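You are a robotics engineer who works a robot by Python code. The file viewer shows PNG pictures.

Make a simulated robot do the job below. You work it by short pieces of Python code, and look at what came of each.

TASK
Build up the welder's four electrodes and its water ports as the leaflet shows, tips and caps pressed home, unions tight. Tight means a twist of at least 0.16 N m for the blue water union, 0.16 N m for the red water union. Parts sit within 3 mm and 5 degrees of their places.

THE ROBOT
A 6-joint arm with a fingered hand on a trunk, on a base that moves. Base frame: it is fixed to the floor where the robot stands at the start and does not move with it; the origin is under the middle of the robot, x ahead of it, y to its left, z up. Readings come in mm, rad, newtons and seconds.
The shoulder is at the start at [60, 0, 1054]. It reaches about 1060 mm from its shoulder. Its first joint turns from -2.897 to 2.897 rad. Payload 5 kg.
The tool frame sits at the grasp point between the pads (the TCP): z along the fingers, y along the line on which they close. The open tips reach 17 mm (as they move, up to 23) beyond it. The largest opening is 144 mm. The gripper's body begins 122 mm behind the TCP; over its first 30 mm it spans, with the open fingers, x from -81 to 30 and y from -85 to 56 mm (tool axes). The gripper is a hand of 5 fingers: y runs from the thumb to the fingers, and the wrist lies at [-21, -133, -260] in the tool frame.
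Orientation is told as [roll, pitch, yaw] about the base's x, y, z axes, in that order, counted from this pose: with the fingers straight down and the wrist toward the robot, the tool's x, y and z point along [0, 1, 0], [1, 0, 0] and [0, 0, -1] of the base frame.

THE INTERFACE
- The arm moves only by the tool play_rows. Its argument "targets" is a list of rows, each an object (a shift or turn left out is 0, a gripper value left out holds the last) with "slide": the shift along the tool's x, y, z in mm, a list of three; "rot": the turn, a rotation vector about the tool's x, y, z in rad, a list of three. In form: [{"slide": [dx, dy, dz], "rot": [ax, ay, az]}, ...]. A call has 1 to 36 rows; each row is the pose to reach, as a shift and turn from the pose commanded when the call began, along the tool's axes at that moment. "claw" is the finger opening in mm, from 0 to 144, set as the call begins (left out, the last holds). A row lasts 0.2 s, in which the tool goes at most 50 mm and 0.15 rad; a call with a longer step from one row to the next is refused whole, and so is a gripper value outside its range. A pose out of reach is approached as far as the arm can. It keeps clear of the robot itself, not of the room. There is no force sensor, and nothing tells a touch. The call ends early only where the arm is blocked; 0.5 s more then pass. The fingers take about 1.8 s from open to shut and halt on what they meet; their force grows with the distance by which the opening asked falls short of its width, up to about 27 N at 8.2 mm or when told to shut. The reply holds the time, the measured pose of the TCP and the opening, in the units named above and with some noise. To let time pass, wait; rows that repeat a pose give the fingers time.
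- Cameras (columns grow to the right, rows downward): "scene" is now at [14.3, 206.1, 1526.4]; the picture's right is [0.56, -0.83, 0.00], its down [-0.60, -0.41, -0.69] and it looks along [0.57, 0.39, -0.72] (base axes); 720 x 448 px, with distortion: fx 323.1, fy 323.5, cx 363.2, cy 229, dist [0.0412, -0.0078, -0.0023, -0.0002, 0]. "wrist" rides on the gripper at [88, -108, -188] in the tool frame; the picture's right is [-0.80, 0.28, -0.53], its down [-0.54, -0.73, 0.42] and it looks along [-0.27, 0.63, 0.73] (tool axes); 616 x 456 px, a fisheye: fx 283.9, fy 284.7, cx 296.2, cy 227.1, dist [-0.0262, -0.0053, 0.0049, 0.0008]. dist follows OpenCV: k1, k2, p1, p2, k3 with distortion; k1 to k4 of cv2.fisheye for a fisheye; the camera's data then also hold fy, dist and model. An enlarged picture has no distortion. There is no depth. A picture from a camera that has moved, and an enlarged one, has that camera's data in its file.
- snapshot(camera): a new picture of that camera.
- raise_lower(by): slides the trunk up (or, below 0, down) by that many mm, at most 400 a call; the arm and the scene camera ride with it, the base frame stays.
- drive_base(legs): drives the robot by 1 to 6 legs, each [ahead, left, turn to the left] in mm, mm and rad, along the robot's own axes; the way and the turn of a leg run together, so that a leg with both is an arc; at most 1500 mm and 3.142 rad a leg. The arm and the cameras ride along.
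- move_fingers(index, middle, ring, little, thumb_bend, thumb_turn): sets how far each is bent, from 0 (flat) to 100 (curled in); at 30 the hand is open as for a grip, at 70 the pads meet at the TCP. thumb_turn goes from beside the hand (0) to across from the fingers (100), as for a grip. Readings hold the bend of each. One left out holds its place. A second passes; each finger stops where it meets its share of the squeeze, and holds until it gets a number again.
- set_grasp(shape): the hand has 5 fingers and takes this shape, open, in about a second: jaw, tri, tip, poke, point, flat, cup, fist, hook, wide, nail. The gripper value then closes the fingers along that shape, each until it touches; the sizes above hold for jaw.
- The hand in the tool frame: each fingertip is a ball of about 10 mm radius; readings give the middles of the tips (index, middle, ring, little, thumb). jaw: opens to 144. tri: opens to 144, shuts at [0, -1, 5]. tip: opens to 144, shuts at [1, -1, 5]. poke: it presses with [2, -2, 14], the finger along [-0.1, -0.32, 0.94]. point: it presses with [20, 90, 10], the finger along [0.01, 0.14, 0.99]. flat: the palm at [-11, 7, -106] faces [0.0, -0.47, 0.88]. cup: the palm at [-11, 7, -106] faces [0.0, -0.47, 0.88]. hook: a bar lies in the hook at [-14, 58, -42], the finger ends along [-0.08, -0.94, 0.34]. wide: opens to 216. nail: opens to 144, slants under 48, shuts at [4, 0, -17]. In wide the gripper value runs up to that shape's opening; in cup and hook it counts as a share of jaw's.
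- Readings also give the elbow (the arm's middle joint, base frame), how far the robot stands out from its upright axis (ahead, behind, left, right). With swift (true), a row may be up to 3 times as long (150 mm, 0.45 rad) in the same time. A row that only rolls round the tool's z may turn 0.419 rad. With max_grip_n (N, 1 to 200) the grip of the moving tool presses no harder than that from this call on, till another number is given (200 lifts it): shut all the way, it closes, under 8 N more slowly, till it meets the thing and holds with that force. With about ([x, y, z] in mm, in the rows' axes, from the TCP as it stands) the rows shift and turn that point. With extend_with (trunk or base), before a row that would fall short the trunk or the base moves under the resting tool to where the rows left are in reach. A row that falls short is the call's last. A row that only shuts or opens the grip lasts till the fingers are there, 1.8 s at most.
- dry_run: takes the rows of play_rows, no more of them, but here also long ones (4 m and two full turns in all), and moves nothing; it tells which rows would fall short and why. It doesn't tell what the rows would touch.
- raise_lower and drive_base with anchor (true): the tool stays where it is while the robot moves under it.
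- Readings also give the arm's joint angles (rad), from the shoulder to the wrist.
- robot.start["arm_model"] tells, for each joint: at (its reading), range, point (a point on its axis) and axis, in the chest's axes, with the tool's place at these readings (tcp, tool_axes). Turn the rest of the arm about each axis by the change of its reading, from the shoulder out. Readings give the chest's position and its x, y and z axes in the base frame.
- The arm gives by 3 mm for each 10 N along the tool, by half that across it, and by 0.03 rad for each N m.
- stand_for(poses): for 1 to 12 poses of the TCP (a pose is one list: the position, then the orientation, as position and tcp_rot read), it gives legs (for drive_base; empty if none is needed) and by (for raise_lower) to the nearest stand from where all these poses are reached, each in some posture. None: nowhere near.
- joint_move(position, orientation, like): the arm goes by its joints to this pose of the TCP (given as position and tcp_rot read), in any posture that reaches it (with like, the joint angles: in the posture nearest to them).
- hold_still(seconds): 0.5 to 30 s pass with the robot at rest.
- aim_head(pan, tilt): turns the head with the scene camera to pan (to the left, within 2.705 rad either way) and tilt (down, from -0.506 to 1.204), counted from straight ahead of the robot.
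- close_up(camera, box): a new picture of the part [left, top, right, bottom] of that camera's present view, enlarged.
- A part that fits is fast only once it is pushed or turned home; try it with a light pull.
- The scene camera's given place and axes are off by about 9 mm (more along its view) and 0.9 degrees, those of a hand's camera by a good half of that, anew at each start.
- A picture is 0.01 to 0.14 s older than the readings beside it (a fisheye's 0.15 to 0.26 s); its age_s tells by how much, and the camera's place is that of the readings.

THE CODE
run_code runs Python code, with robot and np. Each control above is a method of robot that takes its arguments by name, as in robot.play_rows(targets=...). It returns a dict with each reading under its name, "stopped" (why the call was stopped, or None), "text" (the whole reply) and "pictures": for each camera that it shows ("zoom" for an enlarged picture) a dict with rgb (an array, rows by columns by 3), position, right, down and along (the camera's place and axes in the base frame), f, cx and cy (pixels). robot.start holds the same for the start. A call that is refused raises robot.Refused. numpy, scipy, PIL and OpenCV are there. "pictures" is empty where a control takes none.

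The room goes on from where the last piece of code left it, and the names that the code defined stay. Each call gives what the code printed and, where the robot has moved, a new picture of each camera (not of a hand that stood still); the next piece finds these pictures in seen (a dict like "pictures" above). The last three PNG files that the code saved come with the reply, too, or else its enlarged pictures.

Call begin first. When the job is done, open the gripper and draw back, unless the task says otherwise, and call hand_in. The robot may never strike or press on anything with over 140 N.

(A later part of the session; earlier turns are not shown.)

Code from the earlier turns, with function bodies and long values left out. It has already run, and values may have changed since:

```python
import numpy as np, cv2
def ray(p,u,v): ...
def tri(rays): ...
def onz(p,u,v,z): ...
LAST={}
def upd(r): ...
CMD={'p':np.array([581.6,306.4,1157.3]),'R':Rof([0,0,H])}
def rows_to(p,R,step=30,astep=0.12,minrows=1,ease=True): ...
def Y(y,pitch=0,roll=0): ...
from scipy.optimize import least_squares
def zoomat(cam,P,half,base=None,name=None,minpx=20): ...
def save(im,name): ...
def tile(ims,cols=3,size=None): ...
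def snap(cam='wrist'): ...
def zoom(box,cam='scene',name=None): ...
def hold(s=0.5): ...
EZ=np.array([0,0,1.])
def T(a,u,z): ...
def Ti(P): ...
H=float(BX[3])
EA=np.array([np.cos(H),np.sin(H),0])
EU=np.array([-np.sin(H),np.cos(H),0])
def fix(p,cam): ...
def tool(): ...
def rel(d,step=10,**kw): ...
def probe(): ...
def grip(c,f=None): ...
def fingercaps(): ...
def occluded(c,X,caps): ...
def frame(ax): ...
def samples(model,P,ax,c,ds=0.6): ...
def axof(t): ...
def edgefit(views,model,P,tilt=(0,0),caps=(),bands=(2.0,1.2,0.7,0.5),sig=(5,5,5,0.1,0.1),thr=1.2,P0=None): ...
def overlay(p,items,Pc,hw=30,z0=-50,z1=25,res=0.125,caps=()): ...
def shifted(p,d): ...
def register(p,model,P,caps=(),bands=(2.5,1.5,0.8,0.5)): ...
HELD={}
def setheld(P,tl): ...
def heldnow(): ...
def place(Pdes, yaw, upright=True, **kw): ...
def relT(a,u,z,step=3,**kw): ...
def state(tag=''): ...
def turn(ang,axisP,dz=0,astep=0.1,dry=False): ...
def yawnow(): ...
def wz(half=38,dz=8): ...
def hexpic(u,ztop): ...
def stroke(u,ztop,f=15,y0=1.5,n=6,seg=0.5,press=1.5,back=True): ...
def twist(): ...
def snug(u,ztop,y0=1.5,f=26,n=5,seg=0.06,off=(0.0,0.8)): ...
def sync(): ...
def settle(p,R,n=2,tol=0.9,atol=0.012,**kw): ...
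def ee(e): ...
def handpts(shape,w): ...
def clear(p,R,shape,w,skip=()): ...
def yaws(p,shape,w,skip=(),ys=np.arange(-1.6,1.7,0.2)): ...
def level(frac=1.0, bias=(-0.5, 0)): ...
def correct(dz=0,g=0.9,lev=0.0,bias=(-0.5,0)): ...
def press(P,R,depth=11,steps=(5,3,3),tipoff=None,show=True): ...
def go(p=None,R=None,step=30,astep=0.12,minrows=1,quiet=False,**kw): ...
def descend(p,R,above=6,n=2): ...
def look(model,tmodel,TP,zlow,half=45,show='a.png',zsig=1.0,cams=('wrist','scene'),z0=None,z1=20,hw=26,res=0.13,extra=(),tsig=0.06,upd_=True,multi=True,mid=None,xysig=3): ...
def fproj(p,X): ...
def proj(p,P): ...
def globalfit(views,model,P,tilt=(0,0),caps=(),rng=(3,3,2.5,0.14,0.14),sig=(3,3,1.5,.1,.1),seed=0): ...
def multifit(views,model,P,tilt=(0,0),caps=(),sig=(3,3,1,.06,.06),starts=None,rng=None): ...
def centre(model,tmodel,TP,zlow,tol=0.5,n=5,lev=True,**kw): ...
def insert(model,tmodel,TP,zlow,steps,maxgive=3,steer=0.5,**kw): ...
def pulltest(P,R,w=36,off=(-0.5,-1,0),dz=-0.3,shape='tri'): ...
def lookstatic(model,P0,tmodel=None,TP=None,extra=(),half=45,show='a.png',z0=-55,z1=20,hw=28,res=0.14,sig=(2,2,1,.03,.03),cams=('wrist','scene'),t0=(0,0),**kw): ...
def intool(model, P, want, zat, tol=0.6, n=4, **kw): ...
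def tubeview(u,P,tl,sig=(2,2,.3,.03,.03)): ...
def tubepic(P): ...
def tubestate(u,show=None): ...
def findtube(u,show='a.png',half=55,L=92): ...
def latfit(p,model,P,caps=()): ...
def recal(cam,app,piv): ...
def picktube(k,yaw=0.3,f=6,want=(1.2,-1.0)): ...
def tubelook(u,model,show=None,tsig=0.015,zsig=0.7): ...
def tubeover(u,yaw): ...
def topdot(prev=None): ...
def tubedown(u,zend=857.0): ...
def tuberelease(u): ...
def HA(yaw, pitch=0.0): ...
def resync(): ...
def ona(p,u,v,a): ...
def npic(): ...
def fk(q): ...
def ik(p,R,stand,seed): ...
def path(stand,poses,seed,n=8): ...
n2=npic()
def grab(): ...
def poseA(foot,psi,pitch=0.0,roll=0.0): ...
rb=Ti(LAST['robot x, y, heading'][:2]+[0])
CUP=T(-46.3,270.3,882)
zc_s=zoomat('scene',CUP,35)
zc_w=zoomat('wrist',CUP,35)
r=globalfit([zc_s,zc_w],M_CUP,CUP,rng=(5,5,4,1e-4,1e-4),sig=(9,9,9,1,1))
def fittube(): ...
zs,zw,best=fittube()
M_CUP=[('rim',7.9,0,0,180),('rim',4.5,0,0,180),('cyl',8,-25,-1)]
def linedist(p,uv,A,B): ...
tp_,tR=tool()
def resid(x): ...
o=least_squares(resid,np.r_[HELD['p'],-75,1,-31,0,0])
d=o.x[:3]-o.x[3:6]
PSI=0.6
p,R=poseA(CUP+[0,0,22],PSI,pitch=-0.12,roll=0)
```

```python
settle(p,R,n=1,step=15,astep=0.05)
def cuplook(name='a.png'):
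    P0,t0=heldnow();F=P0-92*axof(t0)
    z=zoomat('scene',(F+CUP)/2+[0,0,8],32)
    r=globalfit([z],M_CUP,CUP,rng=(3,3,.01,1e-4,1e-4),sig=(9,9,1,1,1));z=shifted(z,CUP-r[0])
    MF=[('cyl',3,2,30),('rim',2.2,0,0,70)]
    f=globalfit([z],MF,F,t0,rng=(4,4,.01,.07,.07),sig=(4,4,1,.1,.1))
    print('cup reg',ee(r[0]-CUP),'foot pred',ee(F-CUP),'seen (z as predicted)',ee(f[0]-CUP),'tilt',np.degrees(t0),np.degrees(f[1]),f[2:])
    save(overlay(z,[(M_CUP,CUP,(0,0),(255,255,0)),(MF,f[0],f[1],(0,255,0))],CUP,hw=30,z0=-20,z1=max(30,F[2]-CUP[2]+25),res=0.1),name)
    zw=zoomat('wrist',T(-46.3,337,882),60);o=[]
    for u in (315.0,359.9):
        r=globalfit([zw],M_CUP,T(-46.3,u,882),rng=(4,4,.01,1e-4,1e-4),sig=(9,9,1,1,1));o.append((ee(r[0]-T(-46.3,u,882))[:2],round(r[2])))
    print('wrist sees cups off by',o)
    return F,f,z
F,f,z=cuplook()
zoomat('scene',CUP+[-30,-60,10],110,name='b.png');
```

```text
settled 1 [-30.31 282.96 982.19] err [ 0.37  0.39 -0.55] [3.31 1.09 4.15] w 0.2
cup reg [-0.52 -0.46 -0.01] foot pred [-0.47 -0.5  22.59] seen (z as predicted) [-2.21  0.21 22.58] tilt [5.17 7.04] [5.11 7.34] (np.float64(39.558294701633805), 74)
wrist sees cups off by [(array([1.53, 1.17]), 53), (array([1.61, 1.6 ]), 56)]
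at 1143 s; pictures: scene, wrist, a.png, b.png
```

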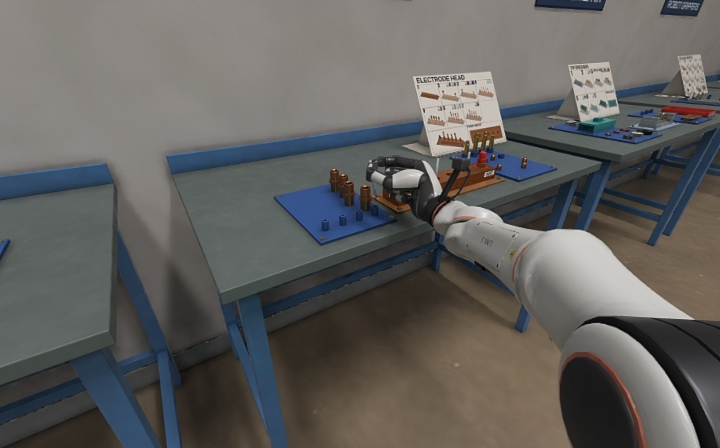

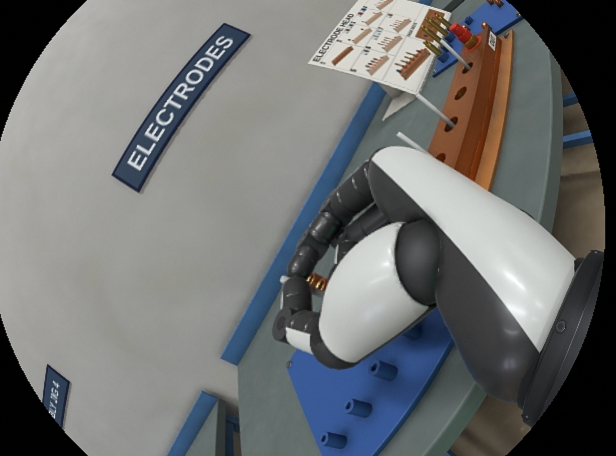

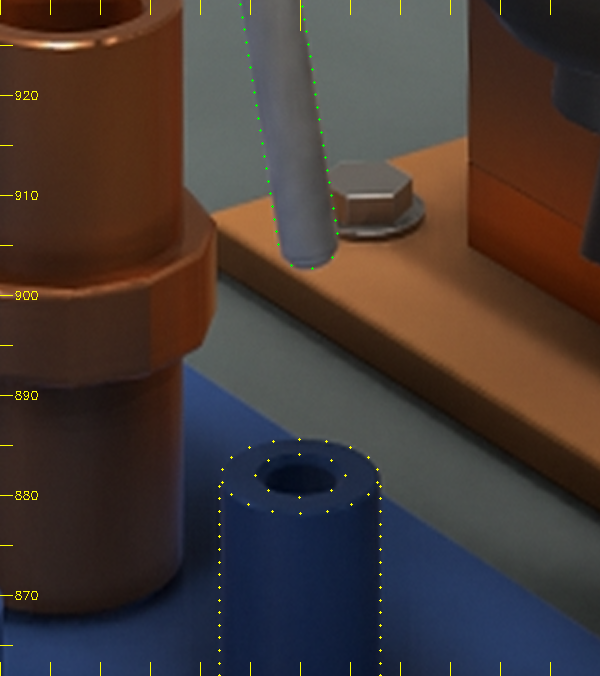

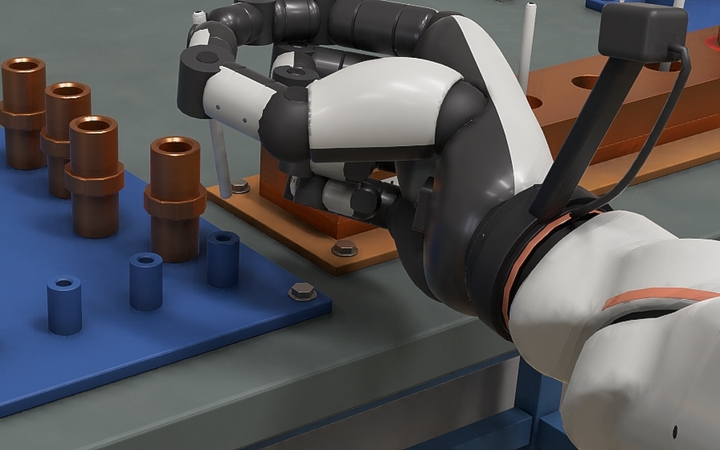

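```python
import inspect
r=cuplook()
print(r)
```

```text
cup reg [-0.52 -0.45 -0.01] foot pred [-0.47 -0.5  22.59] seen (z as predicted) [-2.2   0.23 22.59] tilt [5.17 7.04] [5.38 7.09] (np.float64(39.415576853218944), 74)
wrist sees cups off by [(array([1.53, 1.16]), 54), (array([1.67, 1.63]), 57)]
(array([493.01, 721.96, 904.59]), (array([491.17, 722.32, 904.59]), array([0.09, 0.12]), np.float64(39.415576853218944), 74), {'position': array([-154.78, 1001.01, 1214.08]), 'right': array([-0.36, -0.93,  0.  ]), 'down': array([-0.46,  0.17, -0.87]), 'along': array([ 0.81, -0.31, -0.49]), 'f': 3636.6, 'cx': 227.2, 'cy': 565.0, 'age_s': 0.044, 'rgb': array([[[ 68,  39,  27],
        [ 68,  39,  27],
        [ 69,  41,  27],
        ...,
        [192, 188, 185],
        [190, 188, 184],
        [189, 188, 184]],

       [[ 67,  37,  26],
        [ 70,  41,  29],
        [ 70,  40,  28],
        ...,
        [192, 189, 185],
        [190, 188, 184],
        [190, 188, 184]],

       [[ 69,  40,  28],
        [ 70,  41,  30],
        [ 69,  40,  28],
        ...,
        [190, 187, 183],
        [190, 188, 184],
        [189, 189, 183]],

       ...,

       [[ 35,  56,  98],
        [ 35,  56,  99],
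        [ 36,  57, 100],
        ...,
        [ 55,  57,  55],
        [ 57,  60,  57],
        [ 56,  60,  55]],

       [[ 36,  57,  99],
        [ 36,  58, 100],
        [ 35,  56,  99],
        ...,
        [ 56,  59,  56],
        [ 56,  59,  56],
        [ 56,  60,  57]],

       [[ 36,  57, 100],
        [ 35,  56,  99],
        [ 35,  56,  99],
        ...,
        [ 55,  58,  55],
        [ 56,  60,  58],
        [ 57,  61,  59]]], shape=(450, 720, 3), dtype=uint8), 'rawpos': array([-147.4,  989.6, 1202.1]), 'rawR': array([[-0.37, -0.45,  0.82],
       [-0.93,  0.18, -0.32],
       [ 0.  , -0.88, -0.48]]), 'cam': 'scene'})
at 1143 s; pictures: a.png
```

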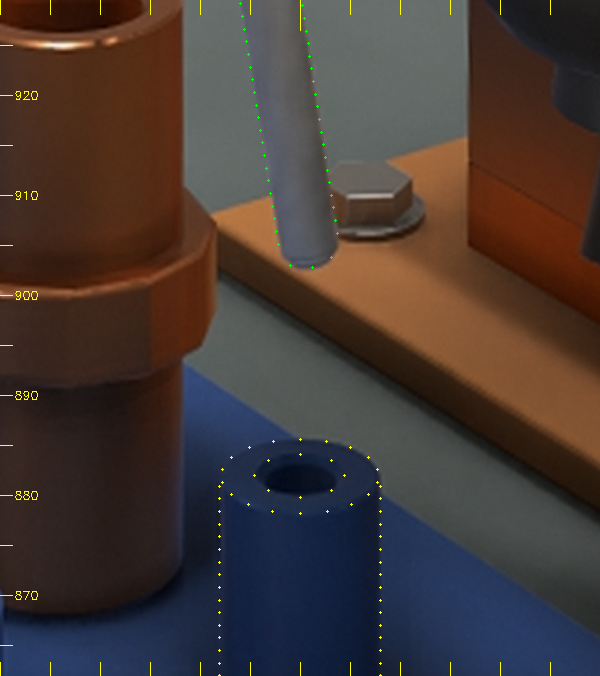

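```python
relT(1.8,0.8,-15,step=4);hold()
F,f,z=cuplook();state()
snap_=snap('wrist');
```

```text
cup reg [-0.48 -0.53  0.  ] foot pred [1.01 0.59 5.88] seen (z as predicted) [-1.31  4.5   5.88] tilt [5.16 6.97] [2.17 7.19] (np.float64(36.31780608766585), 74)
wrist sees cups off by [(array([1.34, 0.83]), 39), (array([1.53, 1.19]), 56)]
 cmd [-28.29 283.92 966.92] tool [-28.84 283.97 965.5 ] rot err [-3.85 -1.18 -6.56] w 0.2 [[5.1, 8.1, -16.1], [-12.3, -4.0, -80.6], [3.5, -12.1, -17.8]]
at 1145 s; pictures: scene, wrist, a.png
```

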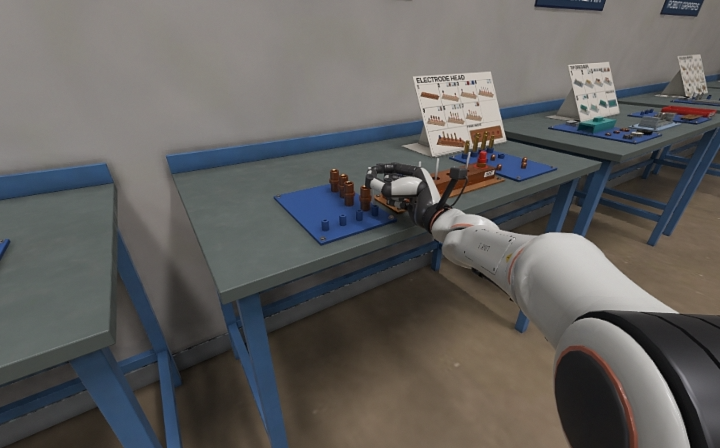

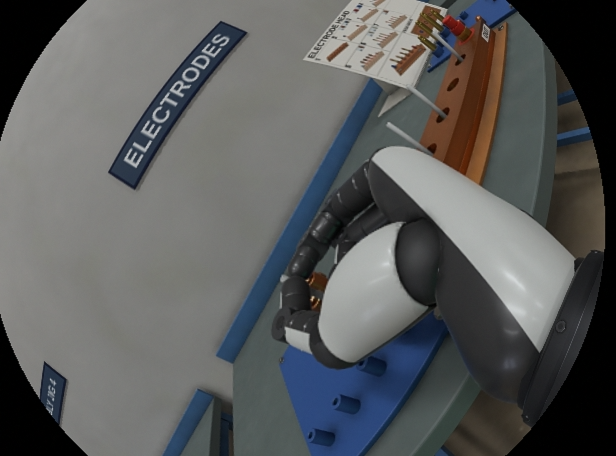

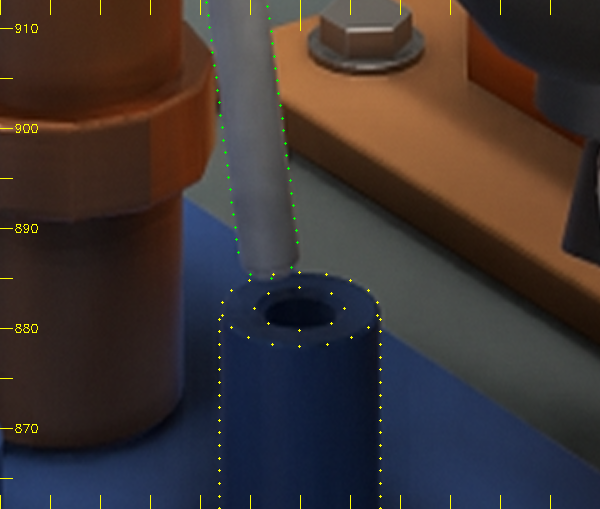

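```python
F,f,z=cuplook()
P0,t0=heldnow()
z1=zoomat('scene',(P0+CUP)/2,70)
z2=zoom([255,235,375,355],'wrist')
save(z1['rgb'],'b.png');save(z2['rgb'],'c.png')
print(HELD)
```

```text
cup reg [-0.44 -0.56 -0.01] foot pred [1.01 0.59 5.88] seen (z as predicted) [-1.33  4.53  5.87] tilt [5.16 6.97] [3.21 6.49] (np.float64(36.29708361169894), 74)
wrist sees cups off by [(array([1.33, 0.83]), 39), (array([1.65, 1.23]), 55)]
{'p': array([14.2 , -2.93, -6.32]), 'ax': array([ 0.97, -0.05,  0.26])}
at 1145 s; pictures: a.png, b.png, c.png
```

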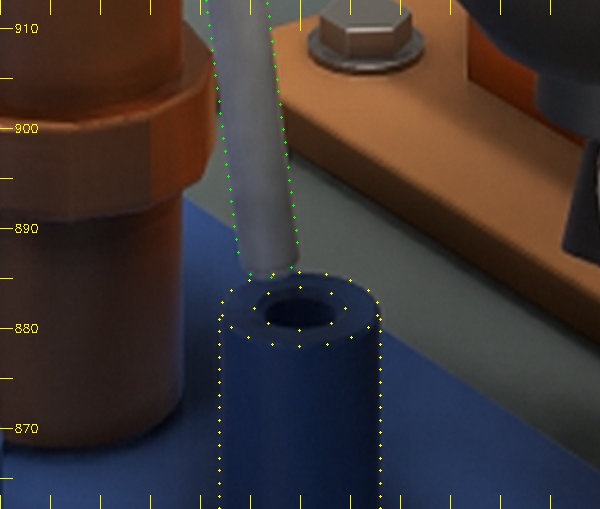

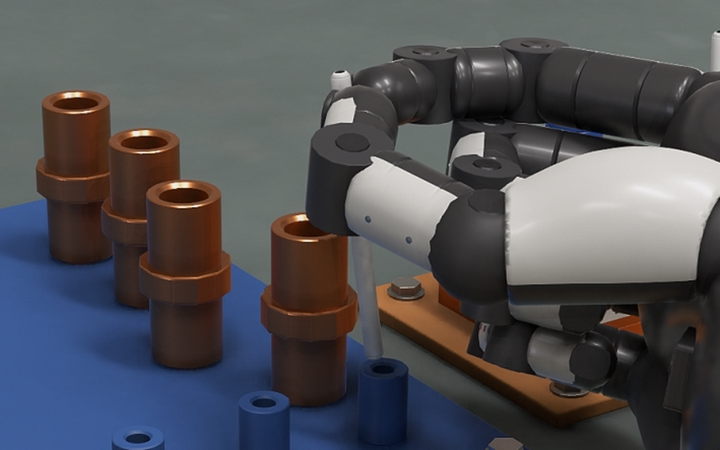

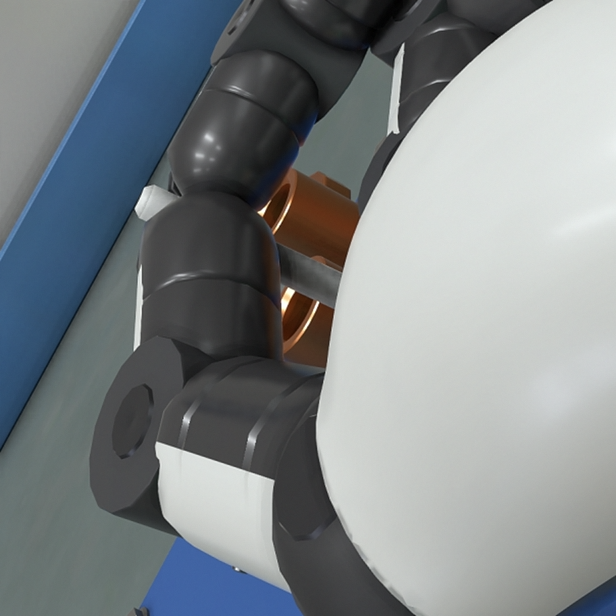

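```python
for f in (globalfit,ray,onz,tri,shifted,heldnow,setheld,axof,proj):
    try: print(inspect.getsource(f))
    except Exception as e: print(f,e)
zz=zoom([275,260,335,310],'wrist');save(zz['rgb'],'c.png')
```

```text
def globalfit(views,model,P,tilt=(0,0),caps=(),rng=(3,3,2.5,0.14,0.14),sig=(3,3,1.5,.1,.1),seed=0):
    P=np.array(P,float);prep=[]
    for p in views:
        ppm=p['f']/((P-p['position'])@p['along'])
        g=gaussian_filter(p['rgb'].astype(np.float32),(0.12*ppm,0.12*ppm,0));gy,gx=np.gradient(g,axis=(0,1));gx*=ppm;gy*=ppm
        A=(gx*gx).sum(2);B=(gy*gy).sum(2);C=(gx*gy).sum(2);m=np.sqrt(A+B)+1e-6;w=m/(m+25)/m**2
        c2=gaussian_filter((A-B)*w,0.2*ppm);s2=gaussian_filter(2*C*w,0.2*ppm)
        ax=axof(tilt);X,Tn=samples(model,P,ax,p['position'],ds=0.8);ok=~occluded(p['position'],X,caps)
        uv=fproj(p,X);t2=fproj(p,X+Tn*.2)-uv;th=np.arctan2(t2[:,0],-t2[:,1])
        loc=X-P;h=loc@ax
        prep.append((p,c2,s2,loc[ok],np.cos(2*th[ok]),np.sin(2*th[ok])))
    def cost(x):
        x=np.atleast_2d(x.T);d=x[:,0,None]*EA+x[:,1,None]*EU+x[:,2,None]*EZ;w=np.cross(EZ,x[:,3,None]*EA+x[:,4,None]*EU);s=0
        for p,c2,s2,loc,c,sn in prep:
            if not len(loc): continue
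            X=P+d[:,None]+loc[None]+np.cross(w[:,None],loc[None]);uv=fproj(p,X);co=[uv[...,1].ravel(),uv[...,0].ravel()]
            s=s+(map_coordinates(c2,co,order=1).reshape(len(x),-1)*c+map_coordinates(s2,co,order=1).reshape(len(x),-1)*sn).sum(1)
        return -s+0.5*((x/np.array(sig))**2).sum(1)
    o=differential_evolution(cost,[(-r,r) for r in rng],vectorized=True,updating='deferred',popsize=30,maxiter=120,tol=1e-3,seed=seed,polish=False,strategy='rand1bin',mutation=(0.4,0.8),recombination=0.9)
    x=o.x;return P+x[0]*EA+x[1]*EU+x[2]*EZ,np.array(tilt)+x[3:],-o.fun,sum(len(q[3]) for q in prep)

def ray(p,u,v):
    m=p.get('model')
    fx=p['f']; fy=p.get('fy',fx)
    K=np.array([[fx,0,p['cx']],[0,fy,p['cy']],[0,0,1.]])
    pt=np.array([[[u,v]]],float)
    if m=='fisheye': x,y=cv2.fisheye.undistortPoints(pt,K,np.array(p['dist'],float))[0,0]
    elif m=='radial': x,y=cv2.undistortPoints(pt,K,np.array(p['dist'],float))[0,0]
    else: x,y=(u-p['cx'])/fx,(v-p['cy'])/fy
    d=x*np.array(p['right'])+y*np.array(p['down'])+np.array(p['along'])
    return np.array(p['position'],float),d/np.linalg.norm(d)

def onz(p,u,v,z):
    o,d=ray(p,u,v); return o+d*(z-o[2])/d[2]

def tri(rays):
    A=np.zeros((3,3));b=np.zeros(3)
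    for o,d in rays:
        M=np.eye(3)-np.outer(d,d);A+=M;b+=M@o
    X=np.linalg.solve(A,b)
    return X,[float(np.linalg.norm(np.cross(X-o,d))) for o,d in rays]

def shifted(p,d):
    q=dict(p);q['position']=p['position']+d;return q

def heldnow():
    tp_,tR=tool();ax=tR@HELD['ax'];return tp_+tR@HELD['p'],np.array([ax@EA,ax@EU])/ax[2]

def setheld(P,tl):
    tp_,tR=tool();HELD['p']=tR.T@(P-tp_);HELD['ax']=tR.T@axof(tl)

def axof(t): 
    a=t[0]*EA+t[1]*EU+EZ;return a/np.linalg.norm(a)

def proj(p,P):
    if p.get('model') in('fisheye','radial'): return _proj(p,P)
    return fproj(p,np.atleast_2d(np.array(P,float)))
at 1145 s; pictures: c.png
```

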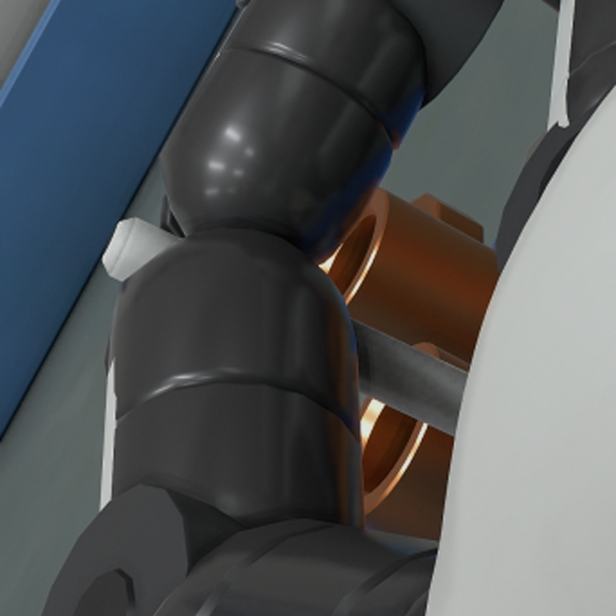

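```python
o1,d1=ray(zz,124,249);o2,d2=ray(zz,407,378)
n=np.cross(d1,d2);n/=np.linalg.norm(n)
# scene ray to the foot (registered)
os_=z['position'];Fs=f[0];ds=(Fs-os_)/np.linalg.norm(Fs-os_)
for off in ((0,0),(1.5,1.0)):
    o=o1-off[0]*EA-off[1]*EU
    t=((o-os_)@n)/(ds@n);X=os_+t*ds;print(off,ee(X-CUP))
P0,t0=heldnow();print('pred top',ee(P0-CUP),'off plane',(P0-o1)@n,'foot off plane',(P0-92*axof(t0)-o1)@n, ee(n))
# top in scene
zt=zoomat('scene',P0,20);save(zt['rgb'],'b.png');print(proj(zt,P0))
```

```text
Traceback (most recent call last):
  File "code111", line 4, in <module>
    os_=z['position'];Fs=f[0];ds=(Fs-os_)/np.linalg.norm(Fs-os_)
                         ~^^^
TypeError: 'function' object is not subscriptable
at 1145 s; pictures: none, as the robot has not moved
```

```python
F,ft,z=cuplook()
os_=z['position'];Fs=ft[0];ds=(Fs-os_)/np.linalg.norm(Fs-os_)
for off in ((0,0),(1.5,1.0)):
    o=o1-off[0]*EA-off[1]*EU
    t=((o-os_)@n)/(ds@n);X=os_+t*ds;print(off,ee(X-CUP))
P0,t0=heldnow();print('pred top',ee(P0-CUP),'off plane',(P0-o1)@n,'foot off plane',(P0-92*axof(t0)-o1)@n, ee(n))
zt=zoomat('scene',P0,20);save(zt['rgb'],'b.png');print(proj(zt,P0),proj(zz,P0))
```

```text
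cup reg [-0.47 -0.54  0.  ] foot pred [1.01 0.59 5.88] seen (z as predicted) [-1.41  4.59  5.89] tilt [5.16 6.97] [3.96 6.01] (np.float64(36.42223086413561), 74)
wrist sees cups off by [(array([1.31, 0.82]), 39), (array([1.63, 1.23]), 56)]
(0, 0) [-1.65  4.76  6.02]
(1.5, 1.0) [-0.56  3.99  5.4 ]
pred top [ 9.21 11.66 96.84] off plane 0.6104060784586138 foot off plane -4.405323482190098 [-0.1   0.99 -0.06]
[[360.04 224.42]] [[112.22 250.9 ]]
at 1145 s; pictures: a.png, b.png
```

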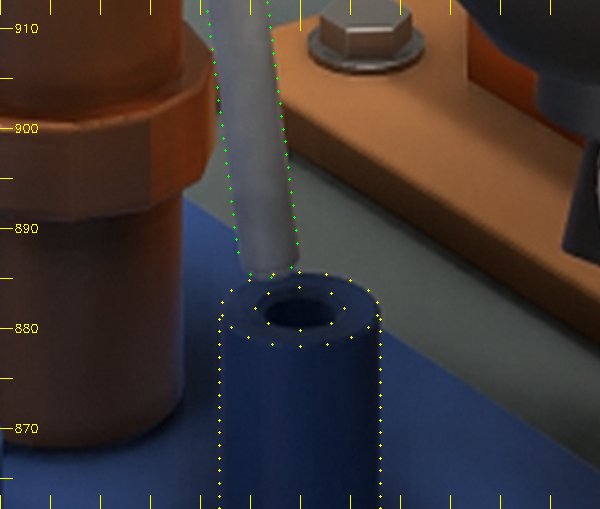

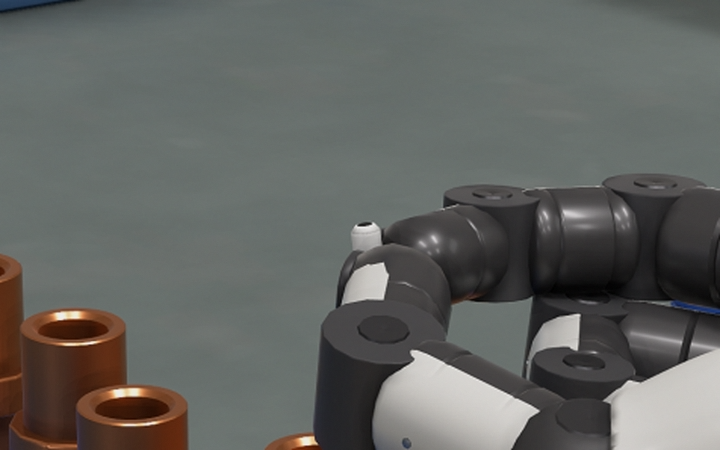

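```python
P0,t0=heldnow()
Fx=CUP+(-1.0)*EA+4.3*EU+5.7*EZ
Ptop=P0+(-0.3)*EA-0.6*EU
ax=(Ptop-Fx)/np.linalg.norm(Ptop-Fx);setheld(Fx+92*ax,np.array([ax@EA,ax@EU])/ax[2])
relT(1.0,-4.3,-2.3,step=3);hold()
F,ft,z=cuplook();state()
zz=zoom([275,260,335,310],'wrist');save(zz['rgb'],'c.png')
```

```text
cup reg [-0.37 -0.68 -0.01] foot pred [-0.31  0.23  4.21] seen (z as predicted) [-1.44  0.34  4.21] tilt [6.29 4.23] [6.54 4.3 ] (np.float64(35.23314825306693), 74)
wrist sees cups off by [(array([1.9, 1.7]), 42), (array([2.1 , 2.12]), 56)]
 cmd [-27.29 279.62 964.62] tool [-28.07 279.88 964.  ] rot err [-3.83 -0.2  -7.16] w 0.2 [[5.1, 8.1, -16.1], [-12.3, -4.0, -80.6], [3.5, -12.1, -17.8]]
at 1146 s; pictures: scene, wrist, a.png, c.png
```

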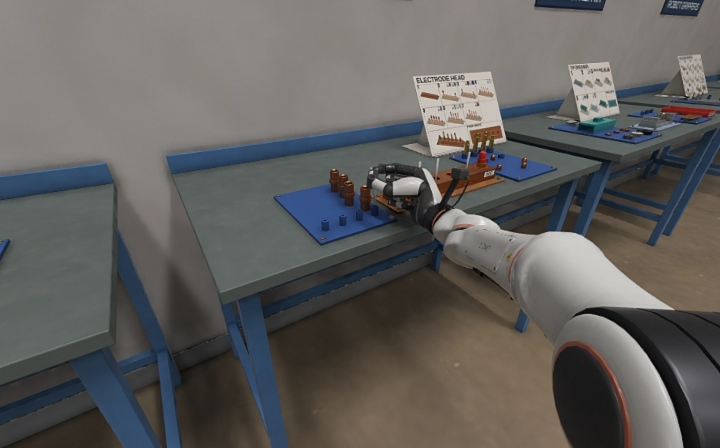

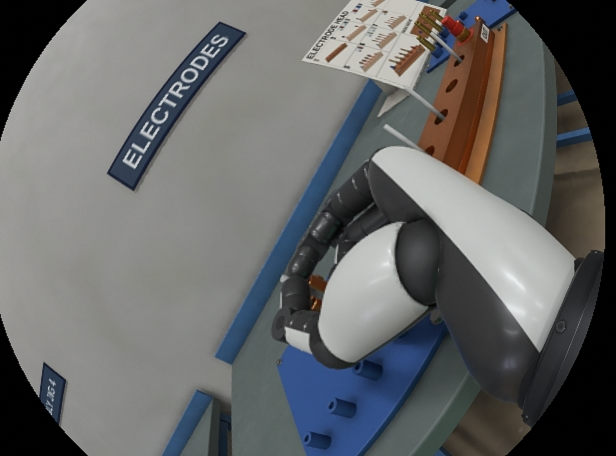

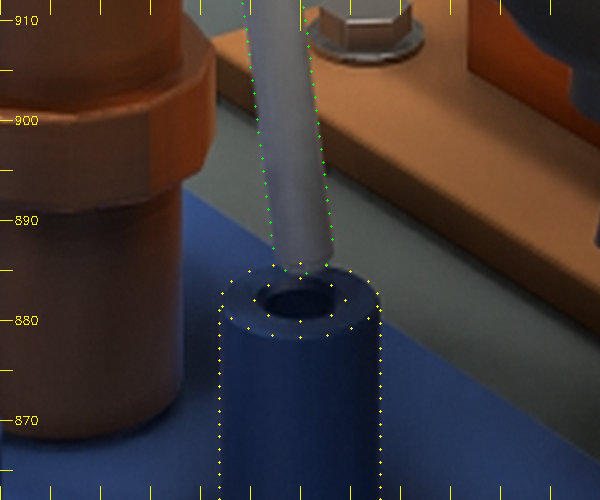

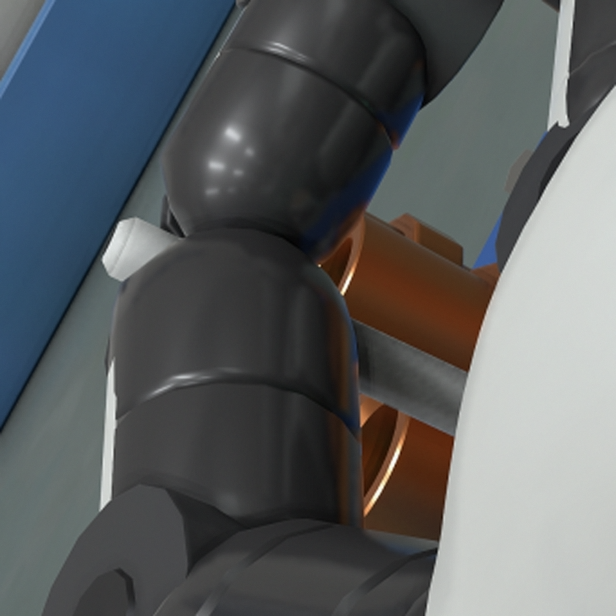

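```python
relT(0.9,0,-8,step=2);hold()
F,ft,z=cuplook();state()
zz=zoom([275,260,335,310],'wrist');save(zz['rgb'],'c.png')
```

```text
cup reg [-0.55 -0.58 -0.01] foot pred [-0.08 -0.21 -3.57] seen (z as predicted) [ 0.88 -1.41 -3.56] tilt [6.18 4.19] [5.15 5.39] (np.float64(35.68967479530034), 74)
wrist sees cups off by [(array([1.81, 1.82]), 24), (array([2.39, 2.53]), 55)]
 cmd [-26.39 279.62 956.62] tool [-27.98 279.39 956.25] rot err [-2.59 -1.7  -6.03] w 0.2 [[5.1, 8.1, -16.1], [-12.3, -4.0, -80.6], [3.3, -12.9, -18.6]]
at 1148 s; pictures: scene, wrist, a.png, c.png
```

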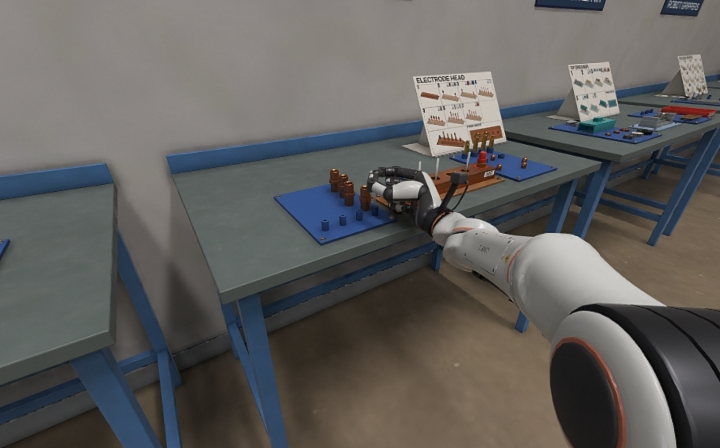

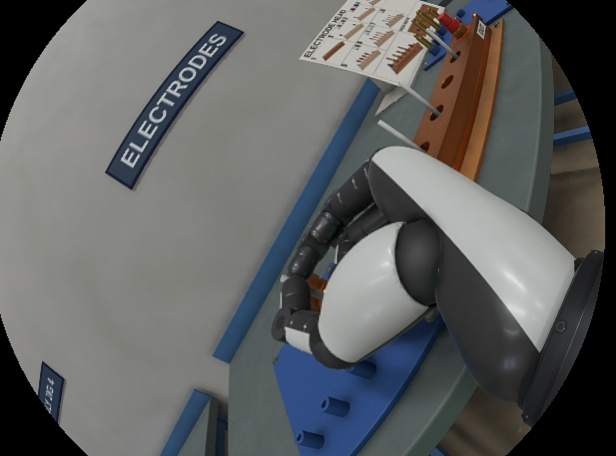

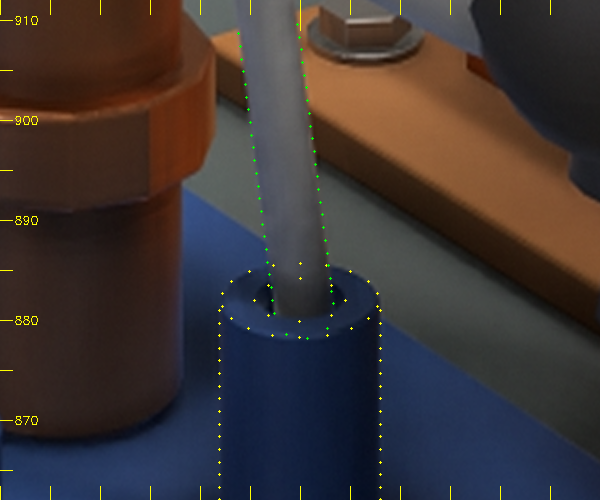

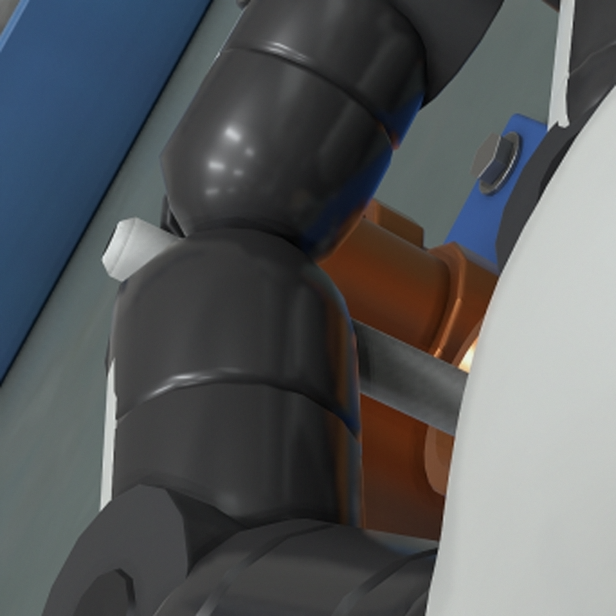

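```python
relT(-0.5,-0.3,-2.5,step=1.5)
relT(-4,-2.7,-0.5,step=1.2);hold()
F,ft,z=cuplook();state()
zz=zoom([275,260,335,310],'wrist');save(zz['rgb'],'c.png')
z1=zoomat('scene',CUP+[0,0,30],70);save(z1['rgb'],'b.png')
```

```text
cup reg [-0.52 -0.62 -0.01] foot pred [-3.07 -2.83 -7.44] seen (z as predicted) [ 0.93 -1.58 -7.44] tilt [6.28 4.31] [9.09 0.35] (np.float64(26.41288087819867), 74)
wrist sees cups off by [(array([0.73, 0.71]), 17), (array([1.55, 1.38]), 56)]
 cmd [-30.89 276.62 953.62] tool [-30.85 276.93 952.34] rot err [-4.94 -0.55 -5.91] w 0.2 [[5.1, 8.1, -16.1], [-12.3, -4.0, -80.6], [3.3, -12.9, -18.6]]
at 1150 s; pictures: scene, wrist, a.png, c.png, b.png
```

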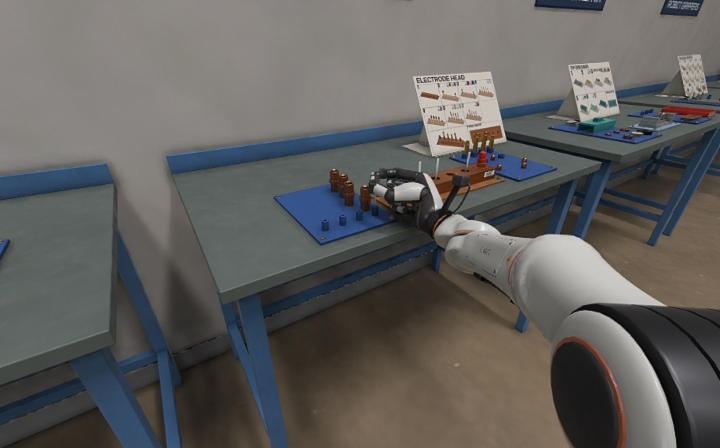

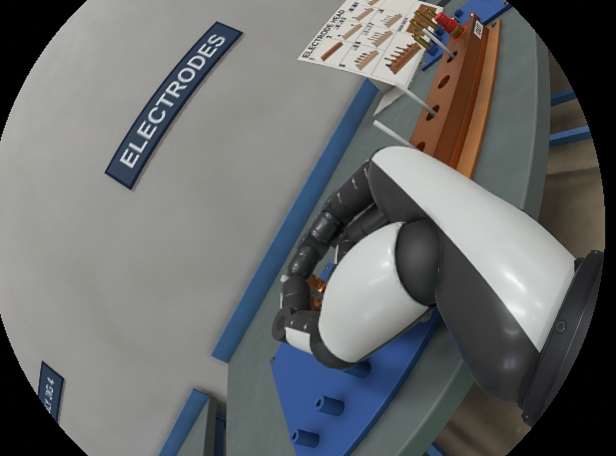

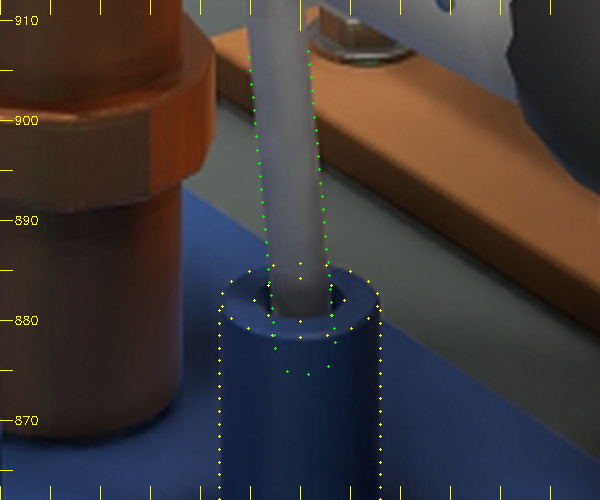

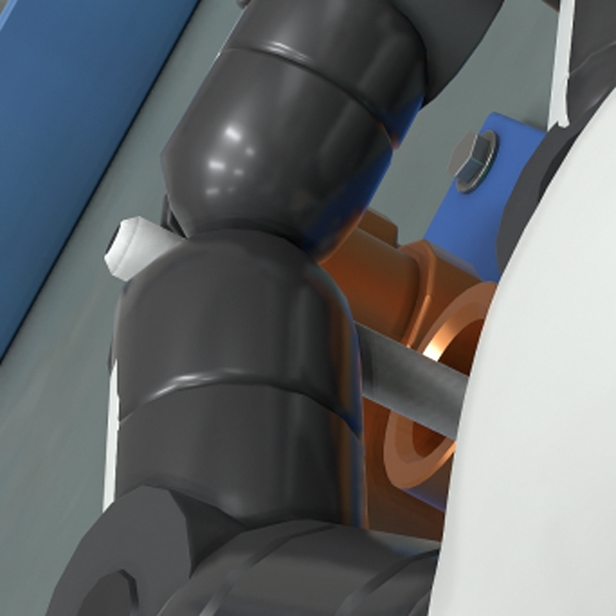

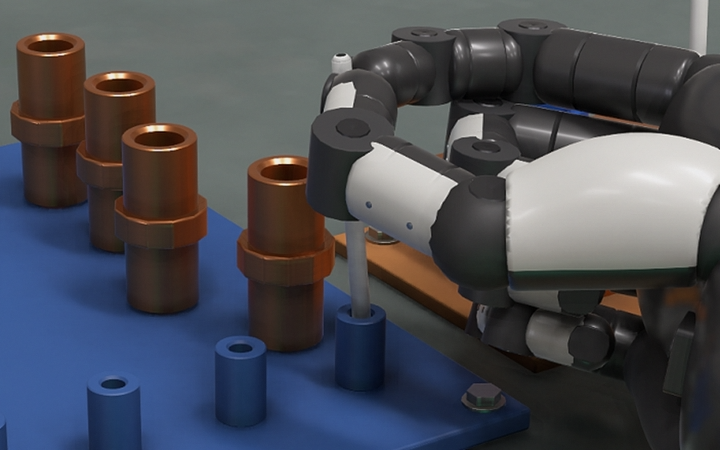

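```python
relT(-3.2,-2.0,0,step=1.2);hold()
go(claw=12,minrows=4,quiet=True);hold()
state()
z1=zoomat('scene',CUP+[0,0,30],70);save(z1['rgb'],'b.png')
zz=zoom([255,235,375,355],'wrist');save(zz['rgb'],'c.png')
```

```text
cmd [-34.09 274.62 953.62] tool [-33.75 275.56 952.06] rot err [-3.43 -1.33 -6.25] w 11.8 [[3.0, 15.6, -15.7], [-12.2, -6.5, -68.1], [3.1, -18.1, -17.9]]
at 1154 s; pictures: scene, wrist, b.png, c.png
```

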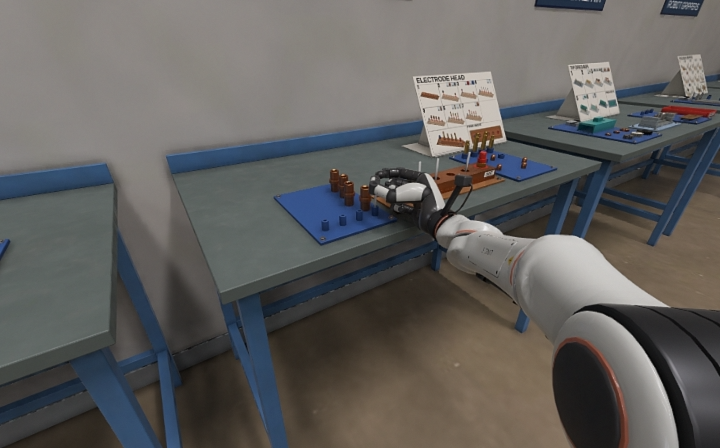

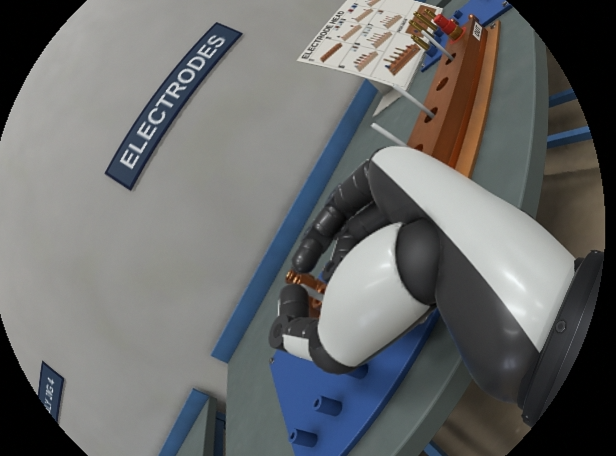

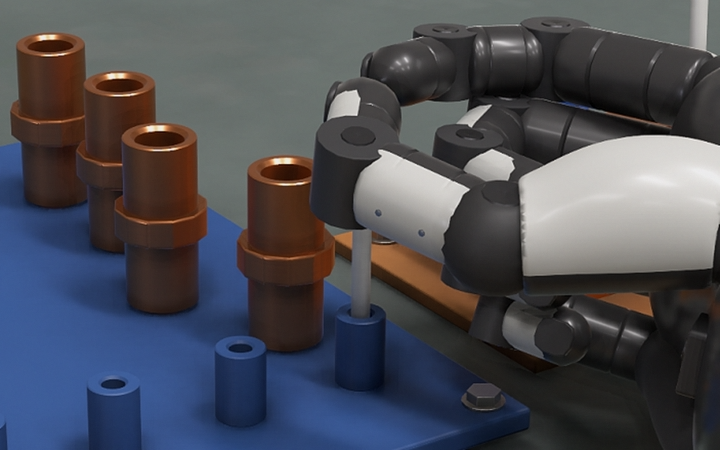

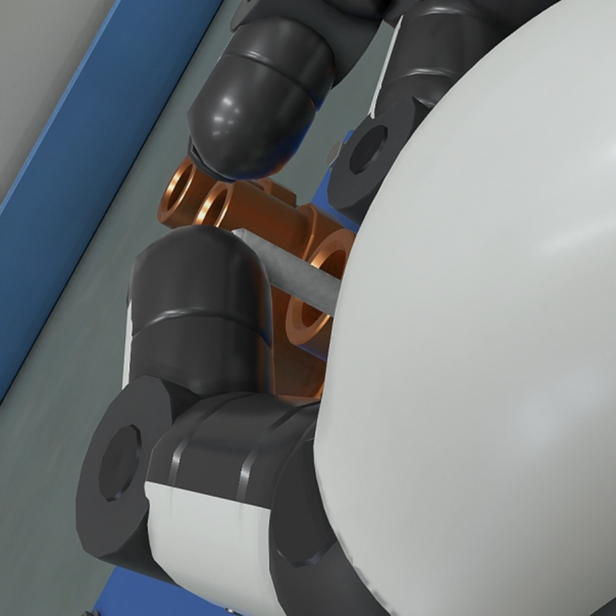

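```python
relT(0,0,25,step=5);relT(-10,-5,75,step=15);hold()
z1=zoomat('scene',CUP+[0,0,30],70);save(z1['rgb'],'b.png')
print({k:LAST[k] for k in LAST if k not in('text','pictures')})
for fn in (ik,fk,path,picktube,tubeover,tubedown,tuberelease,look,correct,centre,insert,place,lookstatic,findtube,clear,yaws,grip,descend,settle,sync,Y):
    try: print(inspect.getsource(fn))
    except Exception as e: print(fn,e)
```

```text
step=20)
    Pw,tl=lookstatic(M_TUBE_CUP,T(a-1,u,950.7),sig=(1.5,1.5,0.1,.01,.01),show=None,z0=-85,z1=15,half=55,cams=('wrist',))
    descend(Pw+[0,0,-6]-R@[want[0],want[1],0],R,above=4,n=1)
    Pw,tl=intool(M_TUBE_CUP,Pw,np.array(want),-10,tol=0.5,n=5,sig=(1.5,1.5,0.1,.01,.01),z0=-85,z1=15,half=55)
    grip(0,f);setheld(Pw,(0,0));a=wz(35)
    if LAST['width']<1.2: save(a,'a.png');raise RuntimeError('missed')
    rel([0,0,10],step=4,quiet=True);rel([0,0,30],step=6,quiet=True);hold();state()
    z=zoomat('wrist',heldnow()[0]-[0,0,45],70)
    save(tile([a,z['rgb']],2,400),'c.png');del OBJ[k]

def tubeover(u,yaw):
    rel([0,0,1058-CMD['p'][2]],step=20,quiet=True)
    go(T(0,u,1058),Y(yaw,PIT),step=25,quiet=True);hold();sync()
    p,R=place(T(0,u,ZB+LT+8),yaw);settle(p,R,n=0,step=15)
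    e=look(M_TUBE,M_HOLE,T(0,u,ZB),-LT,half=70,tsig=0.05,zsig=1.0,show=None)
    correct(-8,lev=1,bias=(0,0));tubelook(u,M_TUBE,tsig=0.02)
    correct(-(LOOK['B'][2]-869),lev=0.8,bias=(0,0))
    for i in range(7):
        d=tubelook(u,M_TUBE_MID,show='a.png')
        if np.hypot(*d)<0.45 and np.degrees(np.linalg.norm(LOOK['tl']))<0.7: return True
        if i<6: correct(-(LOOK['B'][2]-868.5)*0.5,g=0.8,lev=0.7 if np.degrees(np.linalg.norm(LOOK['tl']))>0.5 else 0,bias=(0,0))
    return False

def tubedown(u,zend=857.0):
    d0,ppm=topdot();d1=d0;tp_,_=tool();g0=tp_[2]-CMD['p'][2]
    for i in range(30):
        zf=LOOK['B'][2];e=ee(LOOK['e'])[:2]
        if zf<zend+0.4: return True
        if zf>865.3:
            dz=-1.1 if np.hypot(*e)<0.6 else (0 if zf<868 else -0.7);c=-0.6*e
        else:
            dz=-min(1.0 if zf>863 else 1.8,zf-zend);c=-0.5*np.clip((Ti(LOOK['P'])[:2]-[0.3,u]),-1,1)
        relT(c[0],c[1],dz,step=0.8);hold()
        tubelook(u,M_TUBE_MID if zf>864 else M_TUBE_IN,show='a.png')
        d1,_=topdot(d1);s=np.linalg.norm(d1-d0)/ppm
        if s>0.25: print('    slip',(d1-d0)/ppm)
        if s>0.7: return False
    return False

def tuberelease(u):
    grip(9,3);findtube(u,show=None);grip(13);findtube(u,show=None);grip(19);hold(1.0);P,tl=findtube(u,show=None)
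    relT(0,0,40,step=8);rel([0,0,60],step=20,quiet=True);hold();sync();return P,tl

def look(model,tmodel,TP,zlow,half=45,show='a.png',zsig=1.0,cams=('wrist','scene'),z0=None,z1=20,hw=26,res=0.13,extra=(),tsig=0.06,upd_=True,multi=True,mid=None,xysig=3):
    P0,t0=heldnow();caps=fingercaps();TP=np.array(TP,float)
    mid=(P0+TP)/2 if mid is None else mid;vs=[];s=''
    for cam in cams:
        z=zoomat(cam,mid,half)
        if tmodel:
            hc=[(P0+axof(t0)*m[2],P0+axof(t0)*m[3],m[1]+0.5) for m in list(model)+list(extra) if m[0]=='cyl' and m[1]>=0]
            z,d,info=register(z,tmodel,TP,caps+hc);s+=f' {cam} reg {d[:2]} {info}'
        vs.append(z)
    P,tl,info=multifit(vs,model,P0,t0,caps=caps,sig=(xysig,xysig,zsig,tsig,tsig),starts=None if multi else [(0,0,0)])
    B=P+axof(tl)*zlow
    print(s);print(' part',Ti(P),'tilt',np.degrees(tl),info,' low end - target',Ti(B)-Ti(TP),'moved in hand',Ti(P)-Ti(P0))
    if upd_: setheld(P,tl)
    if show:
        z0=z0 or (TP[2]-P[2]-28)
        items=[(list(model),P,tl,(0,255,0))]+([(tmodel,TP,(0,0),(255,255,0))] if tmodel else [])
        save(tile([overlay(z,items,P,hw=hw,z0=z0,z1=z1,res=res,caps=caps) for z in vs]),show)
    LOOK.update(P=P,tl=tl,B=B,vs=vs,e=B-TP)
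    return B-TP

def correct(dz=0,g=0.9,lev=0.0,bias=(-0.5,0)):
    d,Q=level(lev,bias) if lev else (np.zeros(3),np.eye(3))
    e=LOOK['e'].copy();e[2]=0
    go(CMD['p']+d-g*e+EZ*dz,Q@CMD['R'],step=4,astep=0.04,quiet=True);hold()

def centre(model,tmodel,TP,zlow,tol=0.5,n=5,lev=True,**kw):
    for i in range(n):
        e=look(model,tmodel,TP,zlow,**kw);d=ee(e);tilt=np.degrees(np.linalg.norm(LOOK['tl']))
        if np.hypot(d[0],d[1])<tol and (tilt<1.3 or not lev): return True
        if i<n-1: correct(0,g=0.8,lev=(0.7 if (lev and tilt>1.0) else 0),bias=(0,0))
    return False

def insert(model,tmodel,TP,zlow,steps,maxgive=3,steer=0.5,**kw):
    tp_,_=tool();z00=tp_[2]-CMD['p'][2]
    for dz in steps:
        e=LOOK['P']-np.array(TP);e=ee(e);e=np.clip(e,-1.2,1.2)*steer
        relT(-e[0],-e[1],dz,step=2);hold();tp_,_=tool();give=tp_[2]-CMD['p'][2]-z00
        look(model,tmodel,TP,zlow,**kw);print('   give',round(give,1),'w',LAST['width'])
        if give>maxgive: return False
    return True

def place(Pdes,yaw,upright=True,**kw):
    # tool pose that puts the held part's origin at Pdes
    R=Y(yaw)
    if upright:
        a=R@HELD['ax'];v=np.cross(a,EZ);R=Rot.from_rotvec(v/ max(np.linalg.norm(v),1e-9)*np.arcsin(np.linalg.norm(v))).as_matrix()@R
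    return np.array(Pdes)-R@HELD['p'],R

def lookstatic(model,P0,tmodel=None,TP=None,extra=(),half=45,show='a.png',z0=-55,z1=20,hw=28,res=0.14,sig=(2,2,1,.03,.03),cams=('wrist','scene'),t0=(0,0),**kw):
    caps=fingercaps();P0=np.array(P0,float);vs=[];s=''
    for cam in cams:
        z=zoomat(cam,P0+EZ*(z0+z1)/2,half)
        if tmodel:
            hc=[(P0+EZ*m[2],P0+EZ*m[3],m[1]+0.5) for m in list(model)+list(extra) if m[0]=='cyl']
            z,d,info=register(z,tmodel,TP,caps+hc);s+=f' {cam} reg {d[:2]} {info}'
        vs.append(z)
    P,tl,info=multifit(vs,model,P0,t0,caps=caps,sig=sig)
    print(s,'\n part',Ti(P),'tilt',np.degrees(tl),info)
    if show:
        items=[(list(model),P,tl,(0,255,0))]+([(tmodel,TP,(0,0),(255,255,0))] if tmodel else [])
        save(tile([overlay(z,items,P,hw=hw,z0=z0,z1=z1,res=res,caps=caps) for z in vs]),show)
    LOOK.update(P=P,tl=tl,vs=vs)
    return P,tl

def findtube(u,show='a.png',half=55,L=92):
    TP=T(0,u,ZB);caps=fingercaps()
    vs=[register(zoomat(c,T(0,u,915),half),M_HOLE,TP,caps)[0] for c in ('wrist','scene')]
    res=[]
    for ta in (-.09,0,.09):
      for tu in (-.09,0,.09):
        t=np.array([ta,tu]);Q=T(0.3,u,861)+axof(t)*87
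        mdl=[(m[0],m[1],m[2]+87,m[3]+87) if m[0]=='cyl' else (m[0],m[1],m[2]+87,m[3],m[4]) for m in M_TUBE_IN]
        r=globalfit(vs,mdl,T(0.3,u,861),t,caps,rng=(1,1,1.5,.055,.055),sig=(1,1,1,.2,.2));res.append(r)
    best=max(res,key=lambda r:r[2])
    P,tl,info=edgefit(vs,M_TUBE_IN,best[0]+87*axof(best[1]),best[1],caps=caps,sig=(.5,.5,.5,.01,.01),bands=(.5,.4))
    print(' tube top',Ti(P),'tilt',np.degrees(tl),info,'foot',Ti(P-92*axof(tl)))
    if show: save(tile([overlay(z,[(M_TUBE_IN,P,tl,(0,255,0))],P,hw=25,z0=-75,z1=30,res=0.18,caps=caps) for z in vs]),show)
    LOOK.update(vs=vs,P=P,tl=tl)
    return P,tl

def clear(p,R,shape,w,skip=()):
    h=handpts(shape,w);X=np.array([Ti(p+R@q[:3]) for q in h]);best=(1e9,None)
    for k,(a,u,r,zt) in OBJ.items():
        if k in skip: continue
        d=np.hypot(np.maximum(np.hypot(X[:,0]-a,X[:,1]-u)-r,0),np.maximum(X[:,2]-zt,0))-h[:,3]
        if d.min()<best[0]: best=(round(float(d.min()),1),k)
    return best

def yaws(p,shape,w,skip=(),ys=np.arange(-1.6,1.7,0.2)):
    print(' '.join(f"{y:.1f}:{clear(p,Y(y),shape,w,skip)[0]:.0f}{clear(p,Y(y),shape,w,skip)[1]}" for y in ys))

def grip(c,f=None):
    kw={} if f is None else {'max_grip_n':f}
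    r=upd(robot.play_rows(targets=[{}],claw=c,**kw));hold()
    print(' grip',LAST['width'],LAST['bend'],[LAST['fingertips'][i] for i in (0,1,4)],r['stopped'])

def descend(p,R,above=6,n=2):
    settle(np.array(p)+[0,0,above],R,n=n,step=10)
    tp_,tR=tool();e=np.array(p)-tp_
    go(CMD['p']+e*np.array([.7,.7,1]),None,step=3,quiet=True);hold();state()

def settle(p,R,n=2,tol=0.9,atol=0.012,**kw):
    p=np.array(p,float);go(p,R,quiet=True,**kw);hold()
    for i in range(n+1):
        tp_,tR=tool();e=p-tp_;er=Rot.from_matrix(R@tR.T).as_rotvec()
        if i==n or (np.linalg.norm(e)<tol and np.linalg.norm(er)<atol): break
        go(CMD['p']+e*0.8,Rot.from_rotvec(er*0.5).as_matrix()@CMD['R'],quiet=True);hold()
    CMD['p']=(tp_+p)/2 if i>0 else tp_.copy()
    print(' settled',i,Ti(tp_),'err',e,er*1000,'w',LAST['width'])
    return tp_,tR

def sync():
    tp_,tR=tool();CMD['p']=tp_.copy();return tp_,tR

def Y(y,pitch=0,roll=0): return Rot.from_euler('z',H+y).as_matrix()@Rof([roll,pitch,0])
at 1158 s; pictures: scene, wrist, b.png
```

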